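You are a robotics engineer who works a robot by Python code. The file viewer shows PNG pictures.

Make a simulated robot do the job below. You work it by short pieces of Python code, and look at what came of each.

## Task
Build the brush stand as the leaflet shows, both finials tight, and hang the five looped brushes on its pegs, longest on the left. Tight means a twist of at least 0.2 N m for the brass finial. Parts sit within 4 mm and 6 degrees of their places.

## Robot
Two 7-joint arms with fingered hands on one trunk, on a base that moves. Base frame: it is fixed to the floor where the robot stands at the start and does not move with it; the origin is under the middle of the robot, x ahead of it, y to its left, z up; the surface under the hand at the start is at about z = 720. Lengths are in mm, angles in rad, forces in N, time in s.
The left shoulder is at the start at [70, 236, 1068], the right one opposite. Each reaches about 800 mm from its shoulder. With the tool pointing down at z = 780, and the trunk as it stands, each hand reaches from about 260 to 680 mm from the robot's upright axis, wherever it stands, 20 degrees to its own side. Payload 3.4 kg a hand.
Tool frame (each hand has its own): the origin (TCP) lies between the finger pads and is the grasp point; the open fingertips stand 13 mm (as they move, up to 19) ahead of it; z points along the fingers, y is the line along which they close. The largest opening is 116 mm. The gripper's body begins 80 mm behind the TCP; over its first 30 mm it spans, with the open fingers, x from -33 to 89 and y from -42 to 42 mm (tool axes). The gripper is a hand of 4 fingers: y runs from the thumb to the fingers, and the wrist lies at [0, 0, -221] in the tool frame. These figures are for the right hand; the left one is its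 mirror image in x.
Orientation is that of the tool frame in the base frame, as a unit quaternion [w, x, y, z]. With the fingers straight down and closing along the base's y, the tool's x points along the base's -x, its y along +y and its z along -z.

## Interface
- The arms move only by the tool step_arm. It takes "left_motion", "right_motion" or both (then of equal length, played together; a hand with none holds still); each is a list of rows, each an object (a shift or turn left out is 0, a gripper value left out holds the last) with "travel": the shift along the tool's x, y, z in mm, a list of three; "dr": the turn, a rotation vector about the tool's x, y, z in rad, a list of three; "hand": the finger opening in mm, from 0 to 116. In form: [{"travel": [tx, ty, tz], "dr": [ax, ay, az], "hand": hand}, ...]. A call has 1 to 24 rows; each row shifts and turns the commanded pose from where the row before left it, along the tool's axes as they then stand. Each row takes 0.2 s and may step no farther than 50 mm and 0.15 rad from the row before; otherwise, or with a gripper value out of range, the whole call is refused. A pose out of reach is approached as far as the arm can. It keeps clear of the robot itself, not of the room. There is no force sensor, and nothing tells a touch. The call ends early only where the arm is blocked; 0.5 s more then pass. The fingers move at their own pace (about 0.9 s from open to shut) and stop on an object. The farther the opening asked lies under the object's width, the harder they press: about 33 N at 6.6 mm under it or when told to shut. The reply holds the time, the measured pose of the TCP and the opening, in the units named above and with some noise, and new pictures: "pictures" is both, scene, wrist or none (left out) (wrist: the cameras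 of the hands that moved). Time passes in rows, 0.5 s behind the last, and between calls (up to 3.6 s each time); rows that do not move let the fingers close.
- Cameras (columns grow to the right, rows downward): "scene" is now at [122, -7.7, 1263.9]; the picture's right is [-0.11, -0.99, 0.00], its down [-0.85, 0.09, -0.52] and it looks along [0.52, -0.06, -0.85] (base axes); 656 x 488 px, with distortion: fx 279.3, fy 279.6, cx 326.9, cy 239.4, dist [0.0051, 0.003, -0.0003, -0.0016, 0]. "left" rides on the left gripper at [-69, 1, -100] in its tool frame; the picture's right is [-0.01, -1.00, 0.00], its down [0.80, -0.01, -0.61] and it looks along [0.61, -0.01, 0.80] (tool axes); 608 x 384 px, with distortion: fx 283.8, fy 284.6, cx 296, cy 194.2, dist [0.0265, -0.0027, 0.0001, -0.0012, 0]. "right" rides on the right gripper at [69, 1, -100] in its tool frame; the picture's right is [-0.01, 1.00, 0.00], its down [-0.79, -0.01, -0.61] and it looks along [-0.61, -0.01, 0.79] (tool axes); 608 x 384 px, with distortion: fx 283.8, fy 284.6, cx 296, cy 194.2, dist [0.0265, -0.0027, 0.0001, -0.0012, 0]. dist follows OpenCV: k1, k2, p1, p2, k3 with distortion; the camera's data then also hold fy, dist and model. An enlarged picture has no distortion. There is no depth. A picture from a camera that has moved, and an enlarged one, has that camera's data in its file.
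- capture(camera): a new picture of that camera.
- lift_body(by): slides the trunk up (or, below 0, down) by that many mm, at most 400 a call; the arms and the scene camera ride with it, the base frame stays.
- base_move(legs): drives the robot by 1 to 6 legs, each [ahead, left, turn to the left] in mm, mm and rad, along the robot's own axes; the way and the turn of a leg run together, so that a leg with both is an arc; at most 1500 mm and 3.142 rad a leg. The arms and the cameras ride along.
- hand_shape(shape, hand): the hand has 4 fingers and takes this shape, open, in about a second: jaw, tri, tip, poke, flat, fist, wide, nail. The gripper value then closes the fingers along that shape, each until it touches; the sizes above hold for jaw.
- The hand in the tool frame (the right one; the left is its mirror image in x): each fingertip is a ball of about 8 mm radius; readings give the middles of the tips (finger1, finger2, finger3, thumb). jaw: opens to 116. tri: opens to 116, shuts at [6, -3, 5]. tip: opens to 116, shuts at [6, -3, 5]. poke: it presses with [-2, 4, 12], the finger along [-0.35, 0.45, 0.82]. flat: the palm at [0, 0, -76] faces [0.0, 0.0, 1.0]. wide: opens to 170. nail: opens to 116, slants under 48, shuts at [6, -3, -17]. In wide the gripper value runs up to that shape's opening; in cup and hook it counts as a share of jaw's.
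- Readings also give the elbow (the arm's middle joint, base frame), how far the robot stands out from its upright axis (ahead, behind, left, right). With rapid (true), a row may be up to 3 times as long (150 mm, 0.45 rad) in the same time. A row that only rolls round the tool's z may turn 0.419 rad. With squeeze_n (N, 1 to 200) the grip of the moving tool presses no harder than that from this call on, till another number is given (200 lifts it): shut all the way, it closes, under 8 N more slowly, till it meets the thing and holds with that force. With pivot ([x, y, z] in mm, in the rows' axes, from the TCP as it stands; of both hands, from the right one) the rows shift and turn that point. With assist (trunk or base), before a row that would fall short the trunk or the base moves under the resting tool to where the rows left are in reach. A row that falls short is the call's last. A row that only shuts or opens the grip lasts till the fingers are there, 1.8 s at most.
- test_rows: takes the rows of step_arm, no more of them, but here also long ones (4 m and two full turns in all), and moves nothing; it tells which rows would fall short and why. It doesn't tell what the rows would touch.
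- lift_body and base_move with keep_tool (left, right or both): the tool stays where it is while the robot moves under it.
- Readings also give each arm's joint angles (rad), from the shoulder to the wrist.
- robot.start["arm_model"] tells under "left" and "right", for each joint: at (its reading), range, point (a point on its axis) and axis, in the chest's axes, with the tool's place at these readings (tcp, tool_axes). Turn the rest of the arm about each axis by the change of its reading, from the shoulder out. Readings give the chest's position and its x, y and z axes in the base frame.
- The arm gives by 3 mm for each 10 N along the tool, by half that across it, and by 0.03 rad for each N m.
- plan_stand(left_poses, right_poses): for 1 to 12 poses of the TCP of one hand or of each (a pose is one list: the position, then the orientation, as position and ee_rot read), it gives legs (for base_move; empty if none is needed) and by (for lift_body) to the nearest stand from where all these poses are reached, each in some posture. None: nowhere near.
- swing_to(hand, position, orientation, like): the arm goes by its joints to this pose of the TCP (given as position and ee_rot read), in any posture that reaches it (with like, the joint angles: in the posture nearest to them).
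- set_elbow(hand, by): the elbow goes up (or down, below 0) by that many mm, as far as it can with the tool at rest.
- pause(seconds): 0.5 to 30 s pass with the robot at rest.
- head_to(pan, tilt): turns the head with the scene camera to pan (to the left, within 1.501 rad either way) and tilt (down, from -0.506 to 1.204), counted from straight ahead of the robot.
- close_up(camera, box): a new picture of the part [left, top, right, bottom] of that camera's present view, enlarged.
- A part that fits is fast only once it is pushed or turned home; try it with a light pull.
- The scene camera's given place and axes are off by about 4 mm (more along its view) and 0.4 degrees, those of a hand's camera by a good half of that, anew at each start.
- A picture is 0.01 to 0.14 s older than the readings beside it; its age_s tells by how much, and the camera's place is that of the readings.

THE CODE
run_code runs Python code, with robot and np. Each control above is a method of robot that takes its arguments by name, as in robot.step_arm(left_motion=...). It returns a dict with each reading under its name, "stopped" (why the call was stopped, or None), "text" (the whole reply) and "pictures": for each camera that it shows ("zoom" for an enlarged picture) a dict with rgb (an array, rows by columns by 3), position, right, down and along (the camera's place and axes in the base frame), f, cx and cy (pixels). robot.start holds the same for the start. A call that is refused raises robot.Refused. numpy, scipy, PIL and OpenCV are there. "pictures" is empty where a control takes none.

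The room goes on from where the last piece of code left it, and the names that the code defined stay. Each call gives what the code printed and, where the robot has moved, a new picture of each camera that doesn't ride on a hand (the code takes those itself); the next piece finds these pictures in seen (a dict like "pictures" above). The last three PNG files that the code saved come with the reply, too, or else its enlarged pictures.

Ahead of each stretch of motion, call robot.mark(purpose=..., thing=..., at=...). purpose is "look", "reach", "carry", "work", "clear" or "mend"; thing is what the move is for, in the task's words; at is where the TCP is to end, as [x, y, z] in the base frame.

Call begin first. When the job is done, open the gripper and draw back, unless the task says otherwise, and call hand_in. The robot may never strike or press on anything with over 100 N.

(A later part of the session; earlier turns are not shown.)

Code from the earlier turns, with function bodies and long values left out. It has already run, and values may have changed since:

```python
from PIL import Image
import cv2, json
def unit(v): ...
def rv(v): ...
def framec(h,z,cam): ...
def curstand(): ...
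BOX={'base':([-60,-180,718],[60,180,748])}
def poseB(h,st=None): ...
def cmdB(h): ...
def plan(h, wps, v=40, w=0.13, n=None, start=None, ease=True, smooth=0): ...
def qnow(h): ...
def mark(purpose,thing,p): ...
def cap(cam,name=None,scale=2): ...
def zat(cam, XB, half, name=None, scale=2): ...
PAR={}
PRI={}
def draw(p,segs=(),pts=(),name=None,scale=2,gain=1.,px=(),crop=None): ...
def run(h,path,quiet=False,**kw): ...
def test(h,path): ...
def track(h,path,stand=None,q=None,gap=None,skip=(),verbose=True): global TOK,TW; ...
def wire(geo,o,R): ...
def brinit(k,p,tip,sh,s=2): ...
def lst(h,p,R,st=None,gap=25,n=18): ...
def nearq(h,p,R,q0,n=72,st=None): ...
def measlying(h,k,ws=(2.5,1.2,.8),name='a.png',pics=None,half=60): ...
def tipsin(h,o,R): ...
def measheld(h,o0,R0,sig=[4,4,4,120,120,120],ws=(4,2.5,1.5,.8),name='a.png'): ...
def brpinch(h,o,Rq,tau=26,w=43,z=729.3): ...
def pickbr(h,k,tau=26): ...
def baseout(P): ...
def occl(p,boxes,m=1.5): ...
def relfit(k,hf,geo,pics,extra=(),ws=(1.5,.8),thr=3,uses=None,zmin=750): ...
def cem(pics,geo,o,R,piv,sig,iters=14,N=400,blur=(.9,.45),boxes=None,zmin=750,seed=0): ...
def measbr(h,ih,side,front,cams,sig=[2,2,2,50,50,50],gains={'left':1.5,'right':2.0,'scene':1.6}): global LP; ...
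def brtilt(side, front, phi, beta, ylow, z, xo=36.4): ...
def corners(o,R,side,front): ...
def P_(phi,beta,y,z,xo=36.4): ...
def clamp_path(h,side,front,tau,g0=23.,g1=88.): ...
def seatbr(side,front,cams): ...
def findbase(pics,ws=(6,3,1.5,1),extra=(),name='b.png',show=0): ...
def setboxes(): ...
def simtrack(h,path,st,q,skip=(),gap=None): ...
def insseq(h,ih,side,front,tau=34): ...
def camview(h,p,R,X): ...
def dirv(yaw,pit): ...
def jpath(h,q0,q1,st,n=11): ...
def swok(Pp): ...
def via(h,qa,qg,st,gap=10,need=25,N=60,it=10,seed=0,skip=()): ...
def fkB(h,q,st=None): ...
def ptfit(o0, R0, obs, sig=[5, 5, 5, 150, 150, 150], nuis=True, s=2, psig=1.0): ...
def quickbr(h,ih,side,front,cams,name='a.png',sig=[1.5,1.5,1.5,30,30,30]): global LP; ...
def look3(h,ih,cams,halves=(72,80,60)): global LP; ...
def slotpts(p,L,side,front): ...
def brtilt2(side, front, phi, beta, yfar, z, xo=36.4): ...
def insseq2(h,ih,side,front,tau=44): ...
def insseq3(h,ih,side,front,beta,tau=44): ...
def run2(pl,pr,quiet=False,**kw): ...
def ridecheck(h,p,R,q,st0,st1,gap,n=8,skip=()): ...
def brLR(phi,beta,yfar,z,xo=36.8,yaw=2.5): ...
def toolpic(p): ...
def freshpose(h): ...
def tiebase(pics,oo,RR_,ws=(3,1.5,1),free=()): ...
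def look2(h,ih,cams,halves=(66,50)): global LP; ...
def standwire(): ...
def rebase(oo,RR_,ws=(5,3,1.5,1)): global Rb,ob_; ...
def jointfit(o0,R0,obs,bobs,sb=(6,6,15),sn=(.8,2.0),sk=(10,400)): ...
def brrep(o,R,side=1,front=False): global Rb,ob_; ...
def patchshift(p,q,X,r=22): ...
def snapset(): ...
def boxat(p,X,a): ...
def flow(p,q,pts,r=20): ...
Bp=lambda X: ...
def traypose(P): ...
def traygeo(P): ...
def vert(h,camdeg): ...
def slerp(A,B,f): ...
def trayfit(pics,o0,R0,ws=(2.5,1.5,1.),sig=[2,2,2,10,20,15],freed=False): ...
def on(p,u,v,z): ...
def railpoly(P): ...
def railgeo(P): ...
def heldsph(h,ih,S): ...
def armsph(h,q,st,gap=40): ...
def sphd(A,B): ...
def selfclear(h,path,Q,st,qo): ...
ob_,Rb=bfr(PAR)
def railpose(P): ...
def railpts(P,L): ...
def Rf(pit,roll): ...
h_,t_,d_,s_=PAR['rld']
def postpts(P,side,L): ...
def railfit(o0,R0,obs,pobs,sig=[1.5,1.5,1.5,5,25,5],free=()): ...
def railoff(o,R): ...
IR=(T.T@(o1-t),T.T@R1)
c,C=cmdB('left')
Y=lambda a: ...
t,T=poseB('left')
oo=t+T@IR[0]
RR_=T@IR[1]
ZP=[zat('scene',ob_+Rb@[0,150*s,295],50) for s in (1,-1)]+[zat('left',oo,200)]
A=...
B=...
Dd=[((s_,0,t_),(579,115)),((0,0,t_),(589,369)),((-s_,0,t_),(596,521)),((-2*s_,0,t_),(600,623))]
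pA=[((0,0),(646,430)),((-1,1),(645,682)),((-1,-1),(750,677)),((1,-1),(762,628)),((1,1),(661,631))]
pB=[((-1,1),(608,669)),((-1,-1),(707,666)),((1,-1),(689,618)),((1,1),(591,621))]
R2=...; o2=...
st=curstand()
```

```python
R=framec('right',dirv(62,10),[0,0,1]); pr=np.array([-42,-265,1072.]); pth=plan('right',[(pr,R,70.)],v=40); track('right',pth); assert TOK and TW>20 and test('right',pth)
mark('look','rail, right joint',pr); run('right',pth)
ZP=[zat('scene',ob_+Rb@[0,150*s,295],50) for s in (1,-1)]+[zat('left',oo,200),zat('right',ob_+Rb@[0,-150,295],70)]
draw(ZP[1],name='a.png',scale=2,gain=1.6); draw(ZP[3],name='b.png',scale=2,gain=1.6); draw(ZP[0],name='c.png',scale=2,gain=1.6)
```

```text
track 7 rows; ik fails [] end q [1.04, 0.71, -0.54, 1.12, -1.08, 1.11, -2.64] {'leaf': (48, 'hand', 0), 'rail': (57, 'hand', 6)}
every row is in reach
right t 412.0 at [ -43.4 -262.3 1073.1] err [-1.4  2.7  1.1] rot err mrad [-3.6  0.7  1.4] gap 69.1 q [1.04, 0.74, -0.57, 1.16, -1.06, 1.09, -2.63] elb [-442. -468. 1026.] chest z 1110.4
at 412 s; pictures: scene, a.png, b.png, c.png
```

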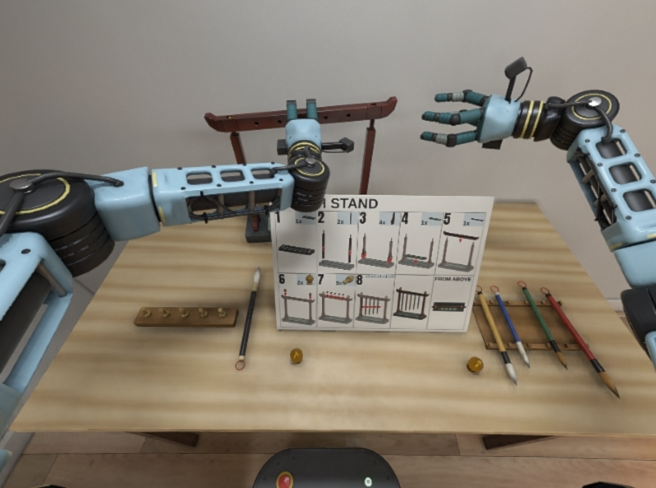

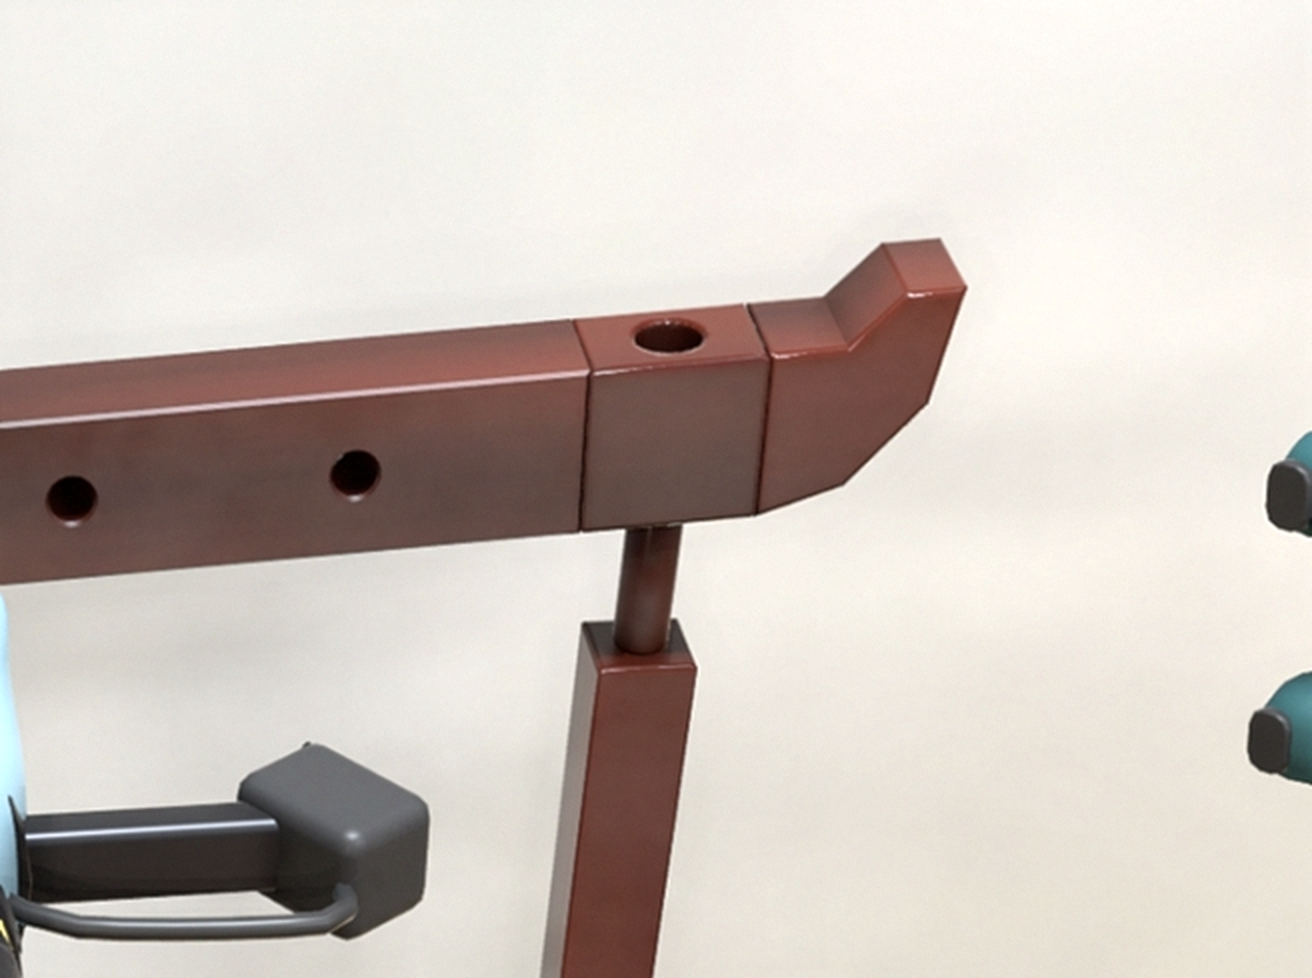

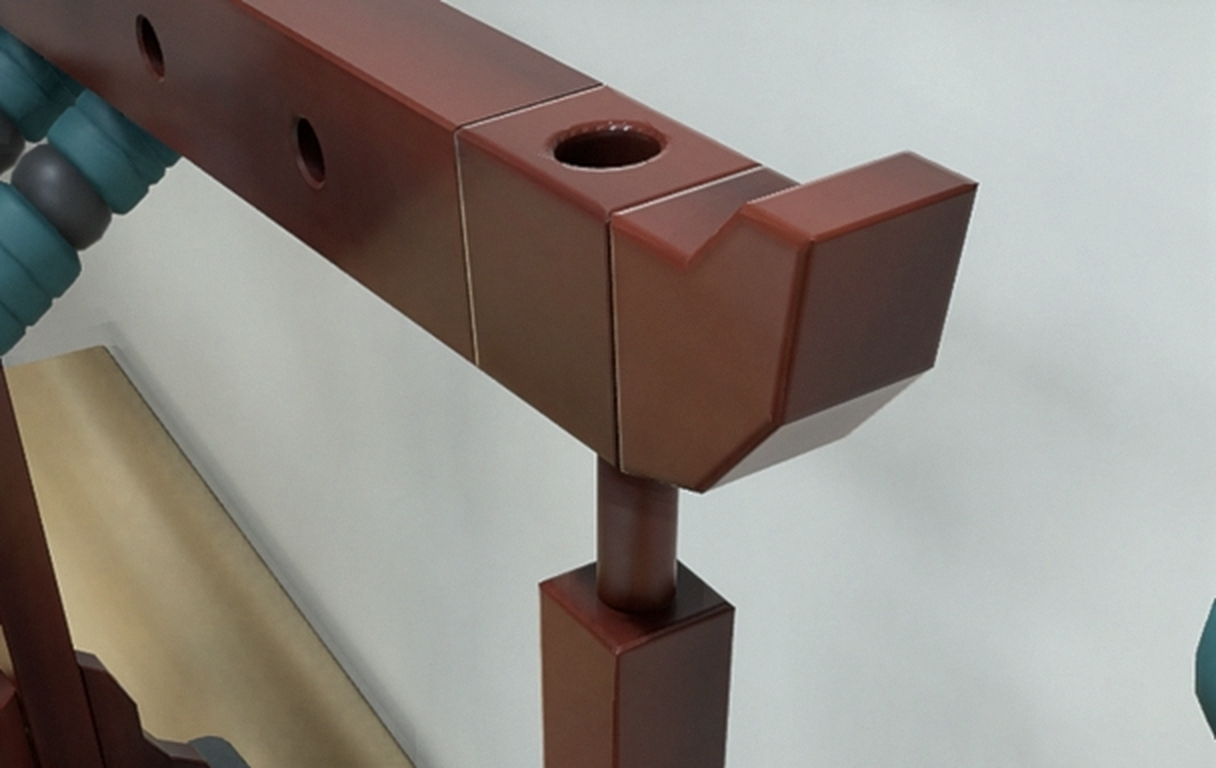

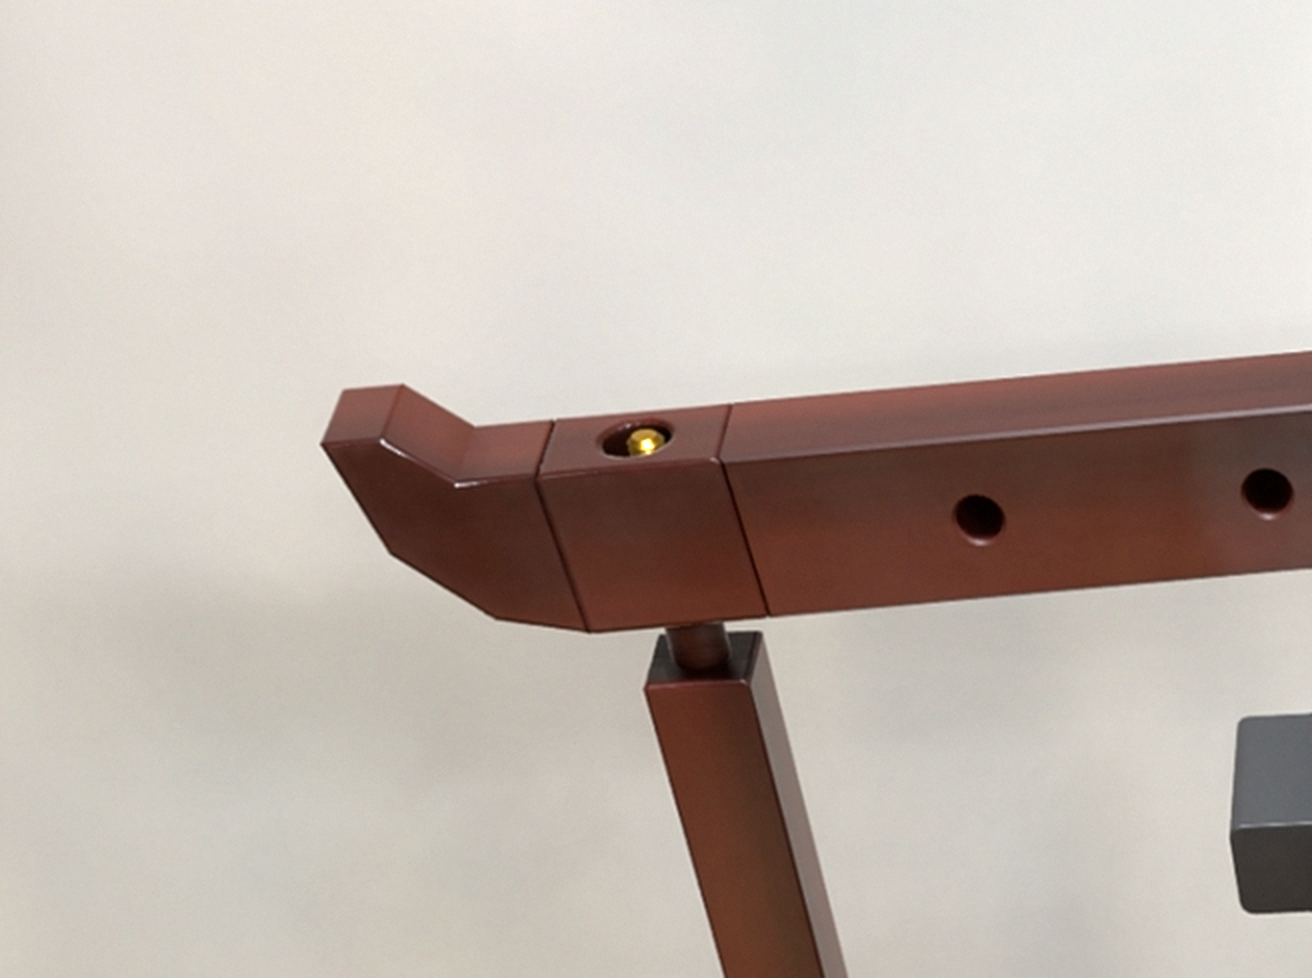

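```python
A=[((-165.6,h_,t_),(538,479)),((-165.6,h_,-t_),(554,419)),((-135.4,h_,t_),(719,461)),((-135.4,h_,-t_),(731,404)),((-165.6,-h_,t_),(588,633)),((-135.4,-h_,t_),(768,616)),((-d_,h_,0),(635,439)),((-2*s_,0,t_),(980,519)),((-s_,0,t_),(1267,493))]
B=[((135.4,h_,t_),(589,372)),((135.4,h_,-t_),(574,319)),((165.6,h_,t_),(770,356)),((165.6,h_,-t_),(748,303)),((135.4,-h_,t_),(581,532)),((165.6,-h_,t_),(758,515)),((d_,h_,0),(668,337)),((2*s_,0,t_),(355,475)),((s_,0,t_),(72,501))]
E=[((135.4,h_,t_),(456,128)),((135.4,h_,-t_),(603,85)),((165.6,h_,t_),(610,216)),((165.6,h_,-t_),(760,165)),((135.4,-h_,t_),(476,365)),((165.6,-h_,t_),(618,469)),((d_,h_,0),(610,145)),((2*s_,0,t_),(310,152)),((s_,0,t_),(150,47))]
pA=[((0,0),(645,434)),((-1,1),(644,687)),((-1,-1),(749,681)),((1,-1),(762,632)),((1,1),(660,635))]
pB=[((-1,1),(598,671)),((-1,-1),(697,667)),((1,-1),(678,620)),((1,1),(581,622))]
pE=[((-1,1),(539,584)),((-1,-1),(617,654)),((1,-1),(736,608))]
o2,R2=railfit(o2,R2,[(ZP[0],A),(ZP[1],B),(ZP[2],Dd),(ZP[3],E)],[(ZP[0],1,pA),(ZP[1],-1,pB),(ZP[2],1,[((1,-1),(670,643))]),(ZP[3],-1,pE)],sig=[1.5,1.5,1.5,50,25,8])
railoff(o2,R2)
v=PAR['pt']; ax=[(np.r_[v[2:4],v[4]],np.r_[v[2:4],v[4]+56]),(o2+R2@[d_,-h_,0],o2+R2@[d_,h_,0])]
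draw(ZP[3],wire(railgeo(PAR),o2,R2)+ax,name='b.png',scale=2,gain=1.6)
```

```text
px res [np.float64(0.5), np.float64(0.5), np.float64(0.5), np.float64(0.9), np.float64(0.2), np.float64(0.2), np.float64(1.3), np.float64(0.2)] k [-0.1 -0.   0.4 -0.1  4.8  1.9] [0.4 0.4 0.3 1.1 4.2 1.8] 
 pt [  -6.5  146.6   20.9 -153.7 1014.1   39.6] [0.7 0.5 0.4 0.4 0.2 0.2] [array([-0.2, -0. , -0.1,  0.2, -0.9, -0.5]), array([ 0.3, -0.2, -0.2,  0.2,  1.2, -1.1]), array([-0.2,  0.1,  0.1, -0.2,  0.2, -0.2])]
  L hole - post [-1.4 -0.4] bottom over shoulder 12.2
  R hole - post [-2.7  0.4] bottom over shoulder 28.4
  roll about rail axis (top toward wall) deg -0.7  post spacing 301.5
at 412 s; pictures: b.png
```

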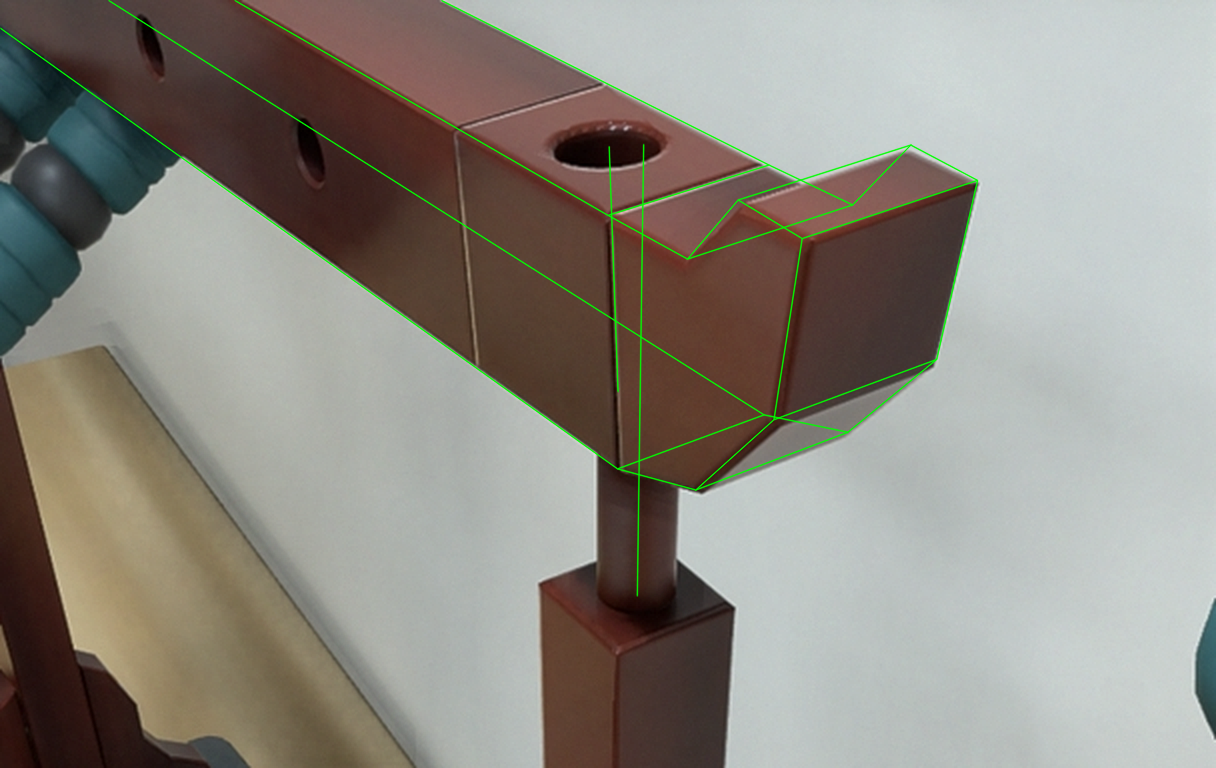

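```python
c,C=cmdB('left'); X=lambda a:rv(Rb[:,0]*a/1000)@C
mark('mend','rail, free the right end from the tenon top',c+[0,0,7])
run('left',[[c+[0,0,2],X(-10),12.],[c+[0,0,5],X(-22),12.],[c+[0,0,7.5],X(-30),12.],[c+[0,0,7.5],X(-30),12.]])
t,T=poseB('left'); oo=t+T@IR[0]; RR_=T@IR[1]; railoff(oo,RR_)
ZP=[zat('scene',ob_+Rb@[0,150*s,295],50) for s in (1,-1)]+[zat('left',oo,200),zat('right',ob_+Rb@[0,-150,295],70)]
draw(ZP[1],name='a.png',scale=2,gain=1.6); draw(ZP[3],name='b.png',scale=2,gain=1.6); draw(ZP[0],name='c.png',scale=2,gain=1.6)
```

```text
left t 413.8 at [  -2.4   -3.9 1055.3] err [-1.5 -1.3  0.8] rot err mrad [ 5.2  5.  -3.1] gap 22.1 q [1.58, 0.33, -1.75, 1.49, -0.03, -1.25, 1.78] elb [-374.  241. 1107.] chest z 1110.4
  L hole - post [-1.1 -0.9] bottom over shoulder 23.7
  R hole - post [-4.2 -0.6] bottom over shoulder 31.7
  roll about rail axis (top toward wall) deg 0.5  post spacing 301.5
at 414 s; pictures: scene, a.png, b.png, c.png
```

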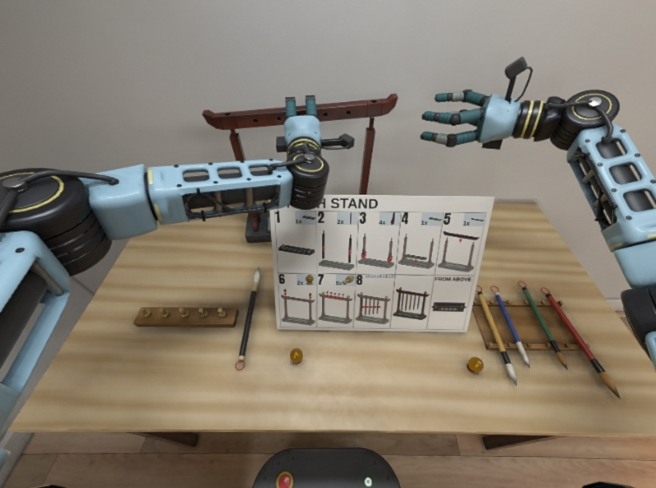

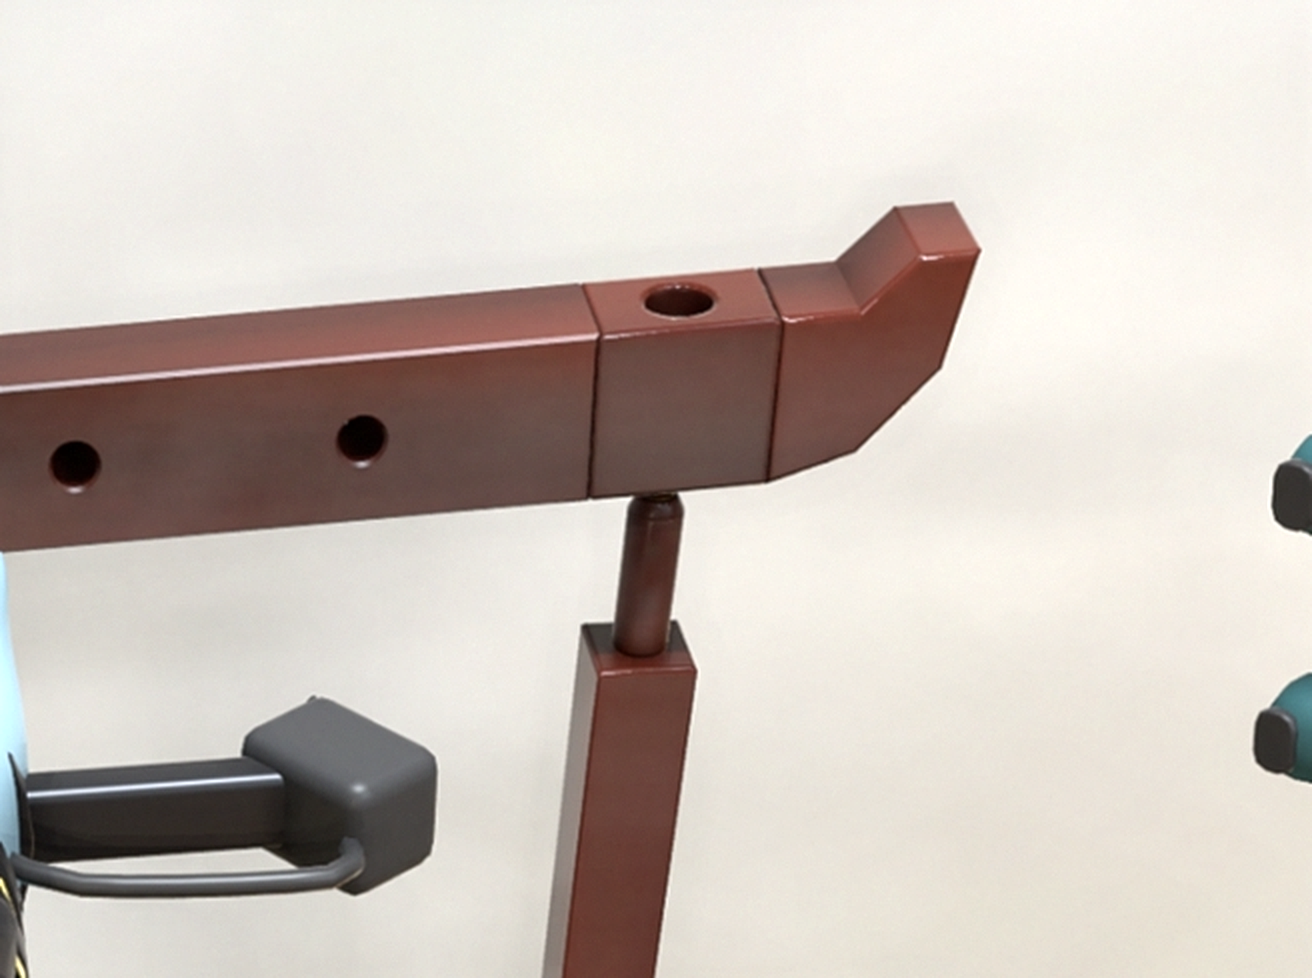

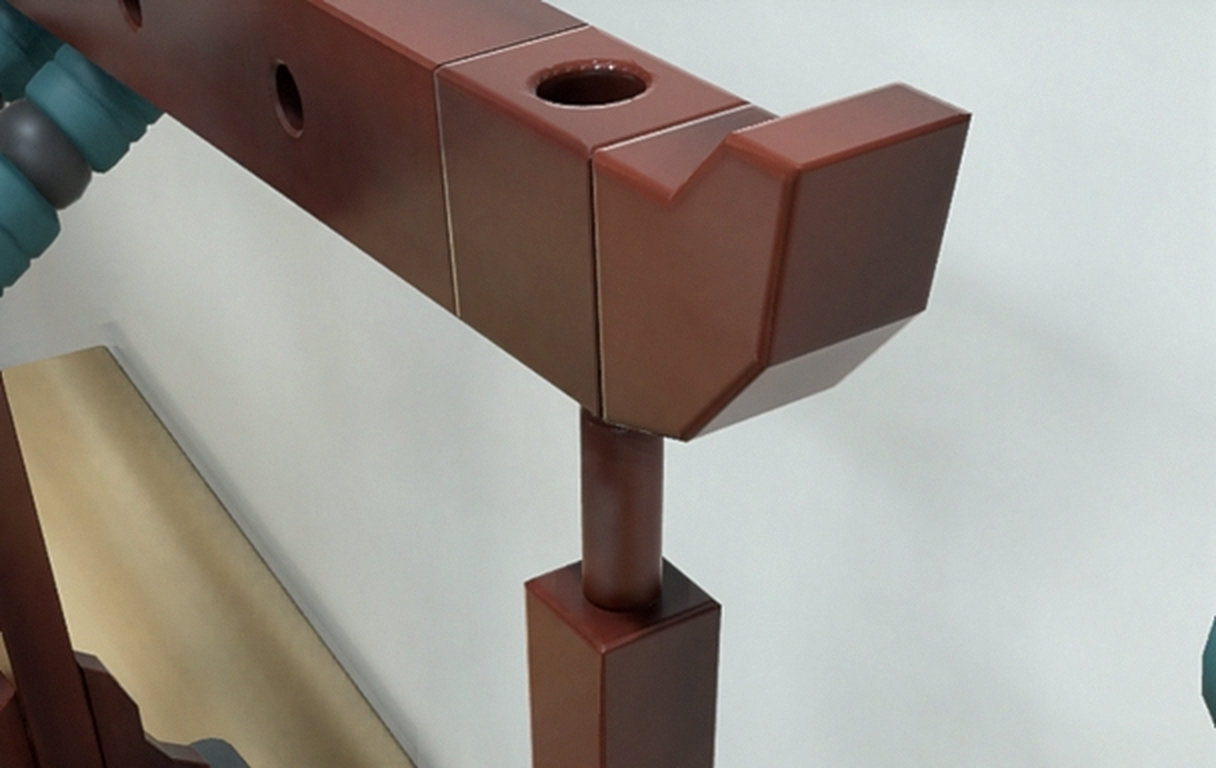

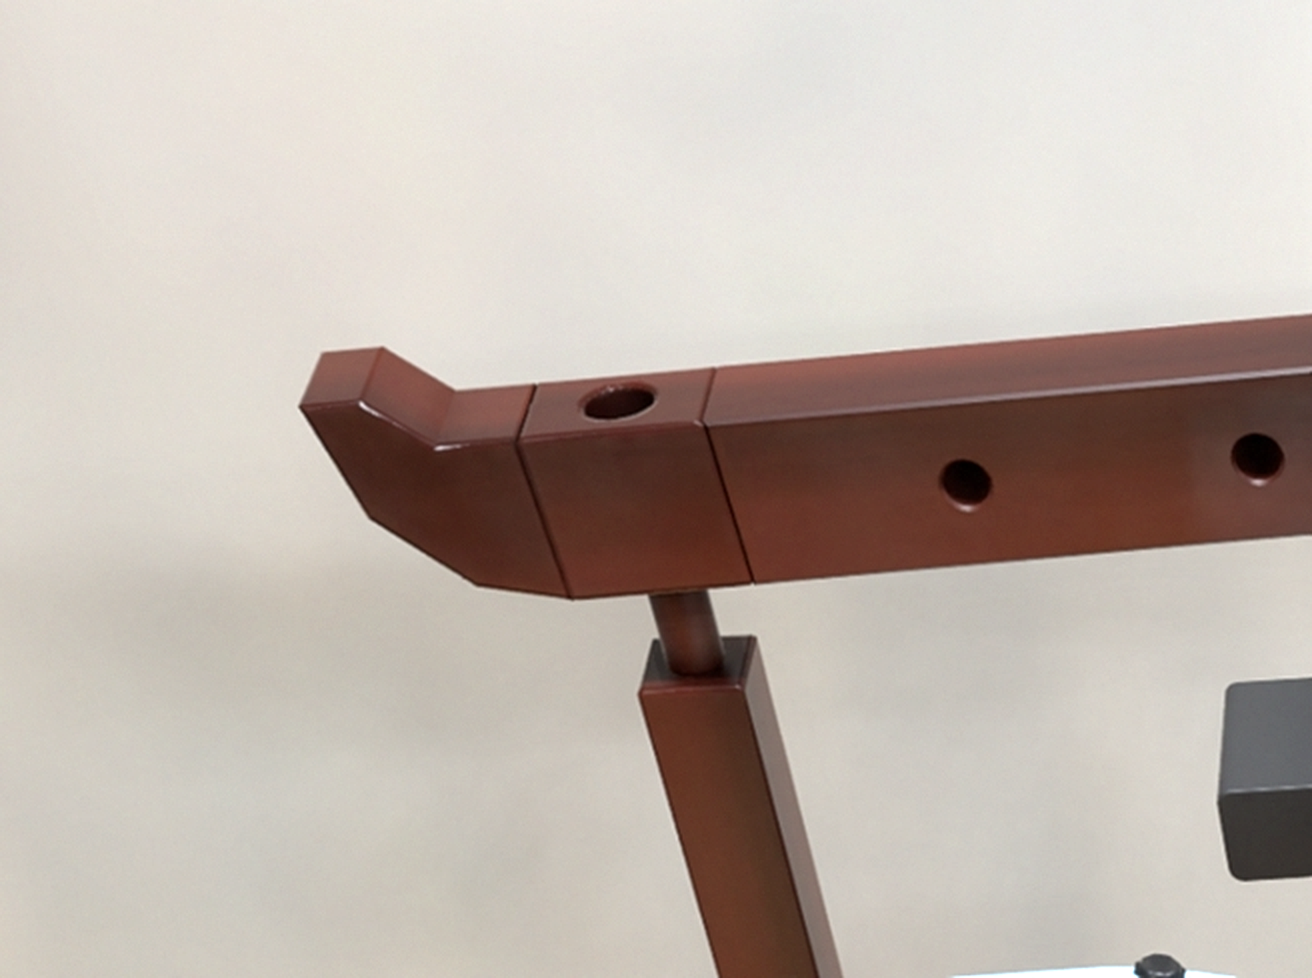

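```python
A=[((-165.6,h_,t_),(519,441)),((-165.6,h_,-t_),(536,383)),((-135.4,h_,t_),(704,424)),((-135.4,h_,-t_),(715,368)),((-165.6,-h_,t_),(571,600)),((-135.4,-h_,t_),(754,584)),((-d_,h_,0),(617,403)),((-2*s_,0,t_),(967,484)),((-s_,0,t_),(1258,458))]
B=[((135.4,h_,t_),(599,336)),((135.4,h_,-t_),(583,283)),((165.6,h_,t_),(782,321)),((165.6,h_,-t_),(758,268)),((135.4,-h_,t_),(589,499)),((165.6,-h_,t_),(768,483)),((d_,h_,0),(679,301)),((2*s_,0,t_),(362,441)),((s_,0,t_),(75,466))]
E=[((135.4,h_,t_),(436,68)),((135.4,h_,-t_),(588,24)),((165.6,h_,t_),(592,151)),((165.6,h_,-t_),(748,103)),((135.4,-h_,t_),(457,316)),((165.6,-h_,t_),(602,420)),((d_,h_,0),(592,84)),((2*s_,0,t_),(289,99))]
pA=[((-1,1),(639,693)),((-1,-1),(743,687)),((1,-1),(755,635)),((1,1),(654,638))]
pB=[((-1,1),(597,674)),((-1,-1),(697,670)),((1,-1),(678,622)),((1,1),(581,624))]
pE=[((-1,1),(525,583)),((-1,-1),(603,653)),((1,-1),(722,605))]
PRI['pt']=(PAR['pt'].copy(),np.array([2,2,3,3,.3,.2]))
o2,R2=railfit(oo,RR_,[(ZP[0],A),(ZP[1],B),(ZP[3],E)],[(ZP[0],1,pA),(ZP[1],-1,pB),(ZP[3],-1,pE)],sig=[1.5,1.5,1.5,50,25,8])
railoff(o2,R2)
v=PAR['pt']; ax=[(np.r_[v[2:4],v[4]],np.r_[v[2:4],v[4]+56]),(o2+R2@[d_,-h_,0],o2+R2@[d_,h_,0])]
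draw(ZP[3],wire(railgeo(PAR),o2,R2)+ax,name='b.png',scale=1.5,gain=1.6)
draw(zat('right',ob_+Rb@[0,-150,20],120),standwire(),name='a.png',scale=2,gain=1.6)
```

```text
px res [np.float64(0.5), np.float64(0.4), np.float64(0.9), np.float64(0.4), np.float64(0.2), np.float64(0.3)] k [ -1.2   1.1  -1.  -24.8 -19.8   5.3] [0.4 0.5 0.3 1.5 4.1 2.3] 
 pt [  -7.8  146.6   19.6 -152.7 1014.2   39.6] [0.9 0.7 0.5 0.5 0.3 0.2] [array([ 0.2,  0.2, -0.1,  0.1,  0.3,  0.3]), array([-0.2, -0.1,  0.1,  0.1, -0.8,  0.1])]
  L hole - post [-1.4 -0.4] bottom over shoulder 18.7
  R hole - post [-3.2 -0.6] bottom over shoulder 34.6
  roll about rail axis (top toward wall) deg -0.5  post spacing 300.6
at 414 s; pictures: b.png, a.png
```

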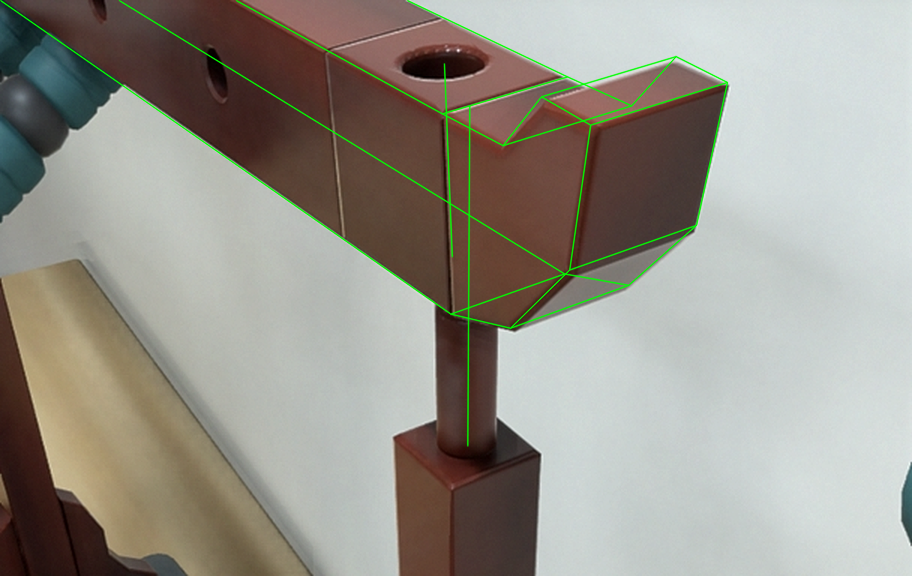

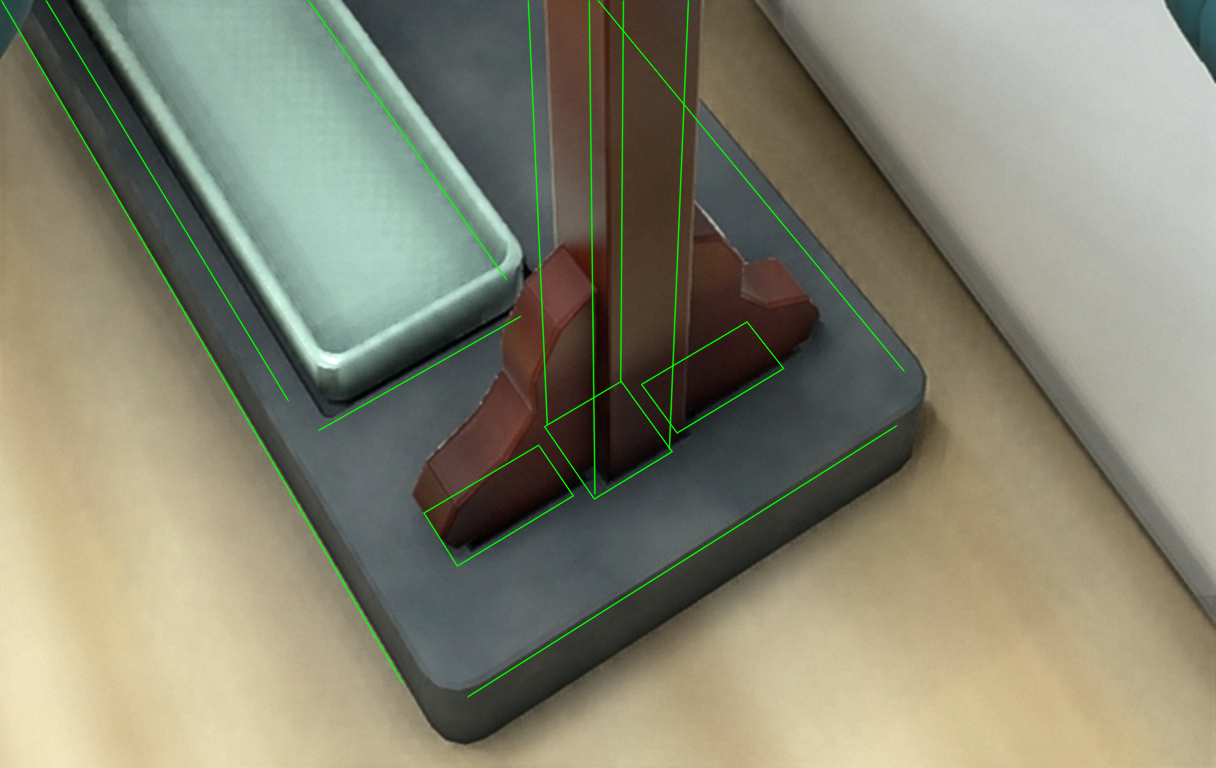

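```python
def follow(p,q,L,win=25):
    g=lambda P:cv2.GaussianBlur(np.clip(cv2.cvtColor(P['rgb'].astype(np.uint8),cv2.COLOR_RGB2GRAY).astype(np.float32)*128/np.median(P['rgb']),0,255),(3,3),0).astype(np.uint8)
    U=((np.array([l[1] for l in L],np.float32)+.5)/2-.5).reshape(-1,1,2); V,ok,e=cv2.calcOpticalFlowPyrLK(g(p),g(q),U,None,winSize=(win,win),maxLevel=2)
    B_,ok2,_=cv2.calcOpticalFlowPyrLK(g(q),g(p),V,None,winSize=(win,win),maxLevel=2); good=(ok.ravel()>0)&(np.linalg.norm((B_-U).reshape(-1,2),axis=1)<.7)
    return [(l[0],tuple((v+.5)*2-.5)) for l,v,k in zip(L,V.reshape(-1,2),good) if k]
REF=dict(ZP=ZP,A=A,B=B,E=E,pA=pA,pB=pB,pE=pE)
def raillook(o,R,sig=[2,2,3,50,25,15]):
    global ZP
    ZP=[zat('scene',ob_+Rb@[0,150*s,295],50) for s in (1,-1)]+[None,zat('right',ob_+Rb@[0,-150,295],70)]; Z=REF['ZP']
    f=lambda i,k:follow(Z[i],ZP[i],REF[k]); obs=[(ZP[0],f(0,'A')),(ZP[1],f(1,'B')),(ZP[3],f(3,'E'))]; pobs=[(ZP[0],1,f(0,'pA')),(ZP[1],-1,f(1,'pB')),(ZP[3],-1,f(3,'pE'))]
    print([len(x[-1]) for x in obs+pobs]); PRI['pt']=(PAR['pt'].copy(),np.array([2,2,3,3,.3,.2]))
    o,R=railfit(o,R,[x for x in obs if x[-1]],[x for x in pobs if x[-1]],sig=sig); railoff(o,R); v=PAR['pt']
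    ax=[(np.r_[v[i:i+2],v[4]],np.r_[v[i:i+2],v[4]+56]) for i in (0,2)]+[(o+R@[s*d_,-h_,0],o+R@[s*d_,h_,0]) for s in (1,-1)]
    draw(ZP[3],wire(railgeo(PAR),o,R)+ax,name='b.png',scale=1.5,gain=1.6)
    Image.fromarray(np.hstack([draw(p,wire(railgeo(PAR),o,R)+ax,scale=2,gain=1.5,crop=[300,150,1000,850]) for p in ZP[:2]])).save('a.png'); return o,R
t,T=poseB('left'); IR2=(T.T@(o2-t),T.T@R2)
c,C=cmdB('left'); Y=lambda a:rv([0,0,a/1000])@C
run('left',[[c+[1.2,.3,0],Y(6),12.],[c+[2.6,.6,-.5],Y(12),12.],[c+[2.6,.6,-1],Y(12),12.]])
t,T=poseB('left'); o2,R2=raillook(t+T@IR2[0],T@IR2[1])
```

```text
left t 414.4 at [  -0.7   -3.1 1054.1] err [-2.4 -1.2  0.6] rot err mrad [ 0.1 -1.7 -0. ] gap 22.4 q [1.58, 0.31, -1.75, 1.47, -0.04, -1.26, 1.78] elb [-373.  236. 1108.] chest z 1110.4
[9, 9, 5, 4, 4, 3]
 px res [np.float64(0.4), np.float64(0.4), np.float64(1.0), np.float64(0.4), np.float64(0.2), np.float64(0.2)] k [ 0.3 -0.2  0.9 -4.4 -4.4 -0.4] [0.5 0.6 0.3 1.6 5.4 2.5] 
 pt [  -8.6  146.6   21.  -152.5 1014.2   39.6] [0.9 0.7 0.5 0.6 0.3 0.2] [array([-0. ,  0.2, -0.1,  0.1, -0.3,  0.3]), array([-0.2, -0.1,  0.1,  0. , -0.8, -0.6])]
  L hole - post [-0.6 -0.2] bottom over shoulder 16.8
  R hole - post [-0.3  0.1] bottom over shoulder 35.9
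  roll about rail axis (top toward wall) deg -1.2  post spacing 300.6
at 414 s; pictures: scene, b.png, a.png
```

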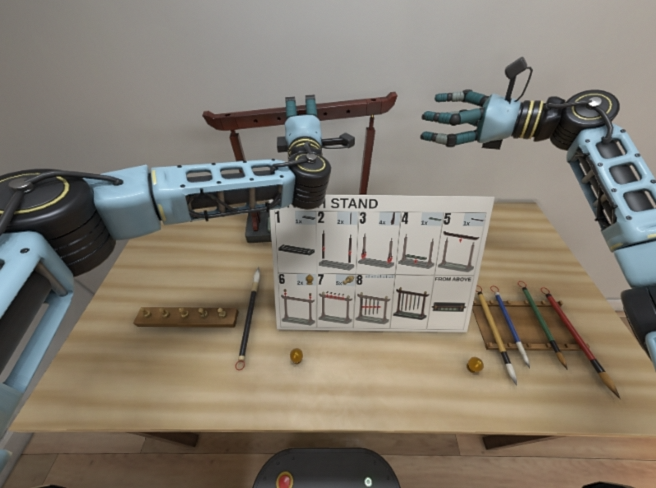

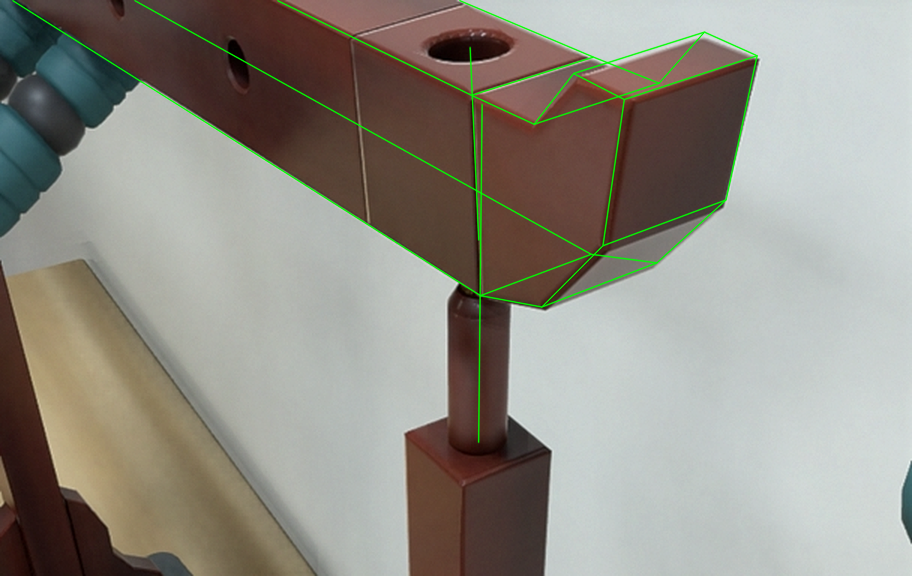

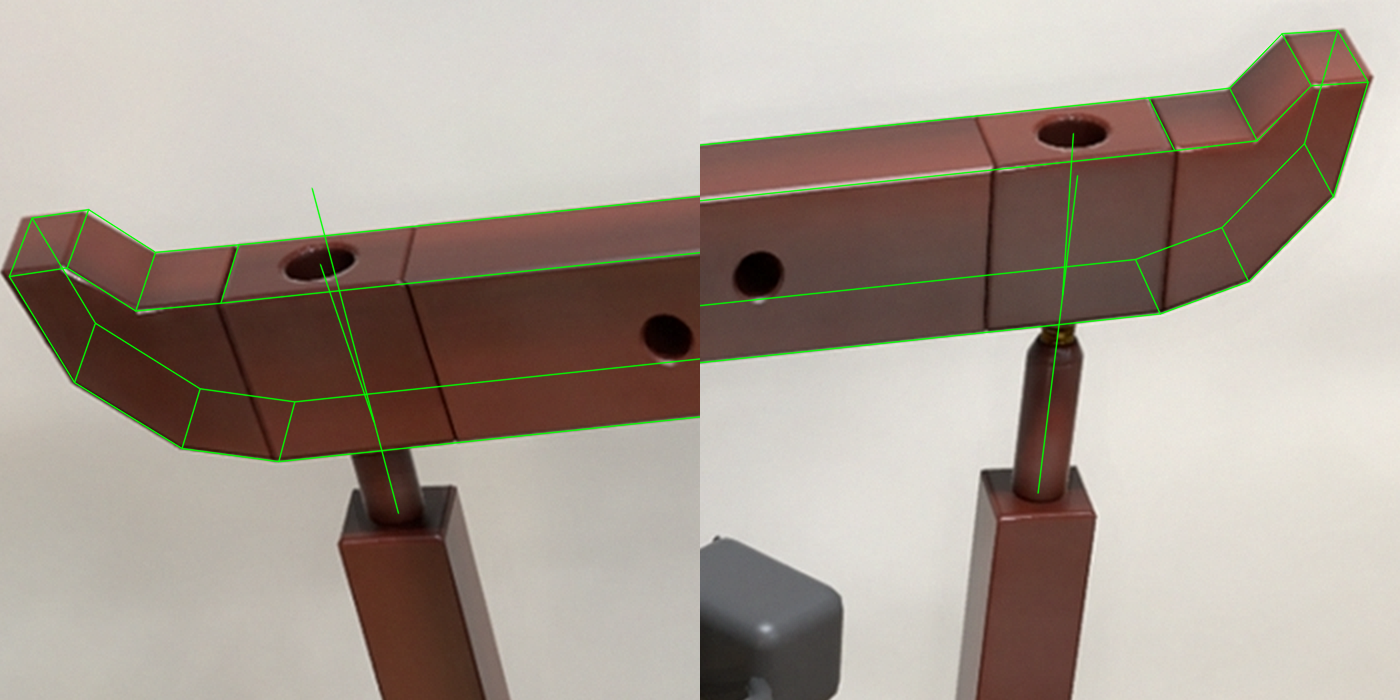

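```python
t,T=poseB('left'); IR2=(T.T@(o2-t),T.T@R2)
c,C=cmdB('left'); X=lambda a:rv(Rb[:,0]*a/1000)@rv([0,0,.001])@C; mark('carry','rail onto the tenons',c+[0,0,-24])
run('left',[[c+[.3,-.8*f,-8*f],X(55*f),12.] for f in (.2,.4,.6,.8,1.)])
t,T=poseB('left'); o2,R2=raillook(t+T@IR2[0],T@IR2[1])
```

```text
left t 415.8 at [   0.1   -3.4 1046.3] err [-2.  -0.7  0.8] rot err mrad [-1.6 -1.7  0. ] gap 22.4 q [1.57, 0.3, -1.77, 1.46, -0.04, -1.26, 1.75] elb [-375.  236. 1104.] chest z 1110.4
[9, 7, 2, 4, 3, 2]
 px res [np.float64(0.4), np.float64(0.3), np.float64(6.3), np.float64(0.4), np.float64(0.3), np.float64(0.3)] k [ 0.1 -0.4 -0.5  1.3  0.1 -0.1] [0.5 0.6 0.4 2.  8.1 3.2] 
 pt [  -7.9  146.4   20.8 -152.8 1014.3   39.6] [0.9 0.8 0.5 0.6 0.3 0.2] [array([-0. ,  0.1,  0. , -0.3, -0.1, -0.1]), array([-0.1, -0. , -0. ,  0.1, -0.5, -0.2])]
  L hole - post [-0.7  0.5] bottom over shoulder 16.7
  R hole - post [0.8 0.2] bottom over shoulder 19.4
  roll about rail axis (top toward wall) deg -1.2  post spacing 300.6
at 416 s; pictures: scene, b.png, a.png
```

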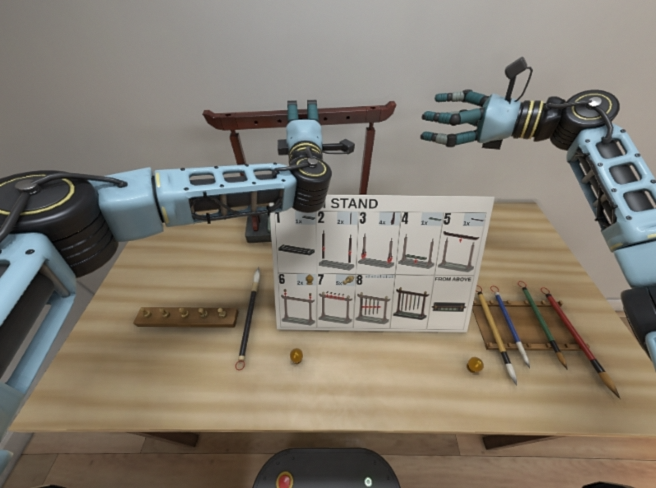

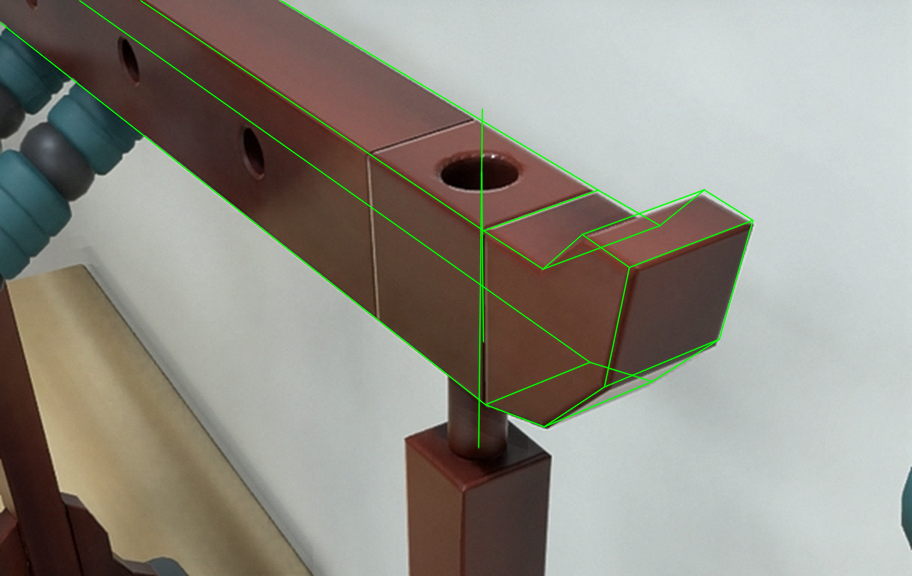

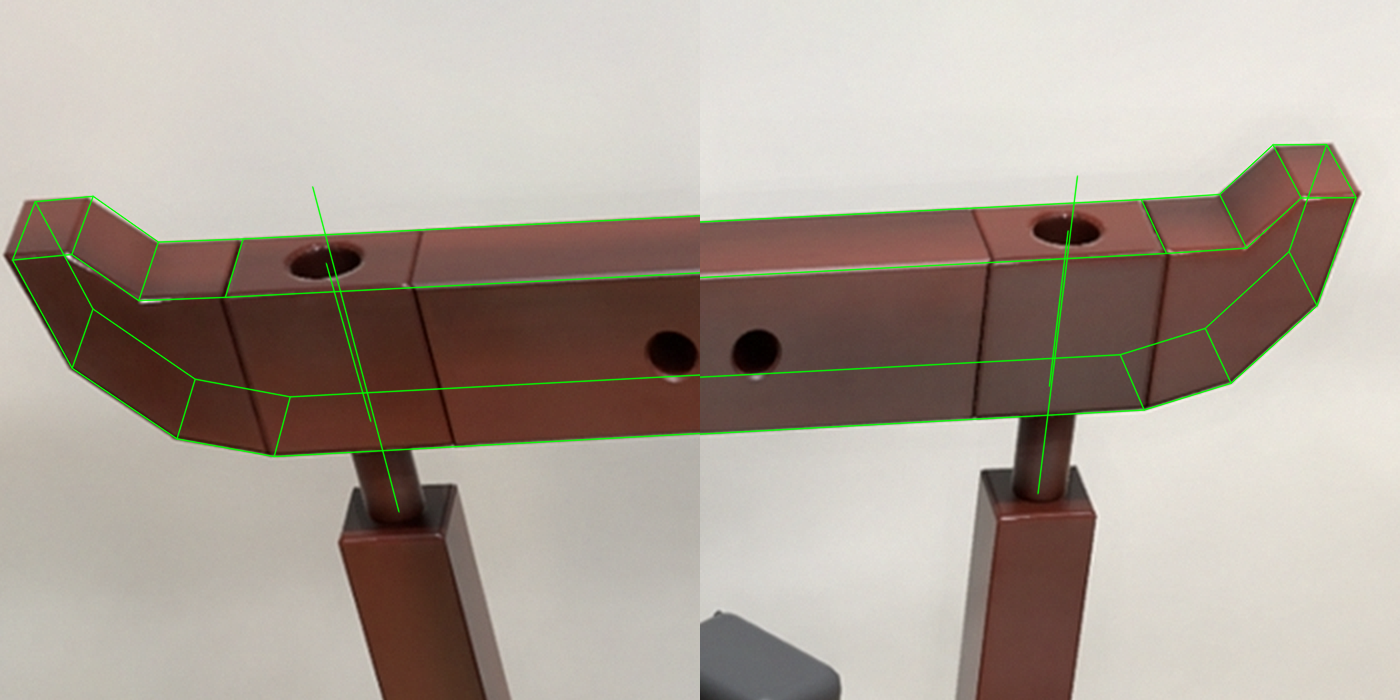

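```python
t,T=poseB('left'); IR2=(T.T@(o2-t),T.T@R2); c,C=cmdB('left'); ay=unit(np.r_[PAR['pt'][:2]-PAR['pt'][2:4],0])
Z=lambda f:rv(ay*.024*f)@rv(Rb[:,0]*.009*f)@C
pth=[[c+[.2,0,-z],Z(min(1,z/8)),12.] for z in (3,7,11,15,18,20,21.5,21.5)]
del BOX['rail']; track('left',pth,skip=('postL','postR'),gap=24); assert TOK and TW>=8
mark('work','press the rail home on both posts',pth[-1][0]); run('left',pth)
t,T=poseB('left'); oo=t+T@IR2[0]; RR_=T@IR2[1]; railoff(oo,RR_)
ZP=[zat('scene',ob_+Rb@[0,150*s,280],50) for s in (1,-1)]+[None,zat('right',ob_+Rb@[0,-150,280],70)]
draw(ZP[3],name='b.png',scale=1.5,gain=1.6); Image.fromarray(np.hstack([draw(p,scale=2,gain=1.6,crop=[300,150,1000,850]) for p in ZP[:2]])).save('a.png')
draw(zat('scene',[-180,-20,1000],90),name='c.png',scale=1.5)
```

```text
track 8 rows; ik fails [] end q [1.54, 0.29, -1.78, 1.43, -0.05, -1.23, 1.76] {'leaf': (8, 'hand', 6)}
left t 417.5 at [   1.1   -2.7 1029.3] err [-1.1  0.1  5.3] rot err mrad [-1.1 -9.4  1.2] gap 21.9 q [1.56, 0.29, -1.8, 1.44, -0.04, -1.25, 1.77] elb [-374.  232. 1101.] chest z 1110.8
  L hole - post [-0.1  1.4] bottom over shoulder 0.9
  R hole - post [1.7 1.1] bottom over shoulder 1.0
  roll about rail axis (top toward wall) deg -0.2  post spacing 300.6
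at 418 s; pictures: scene, b.png, a.png, c.png
```

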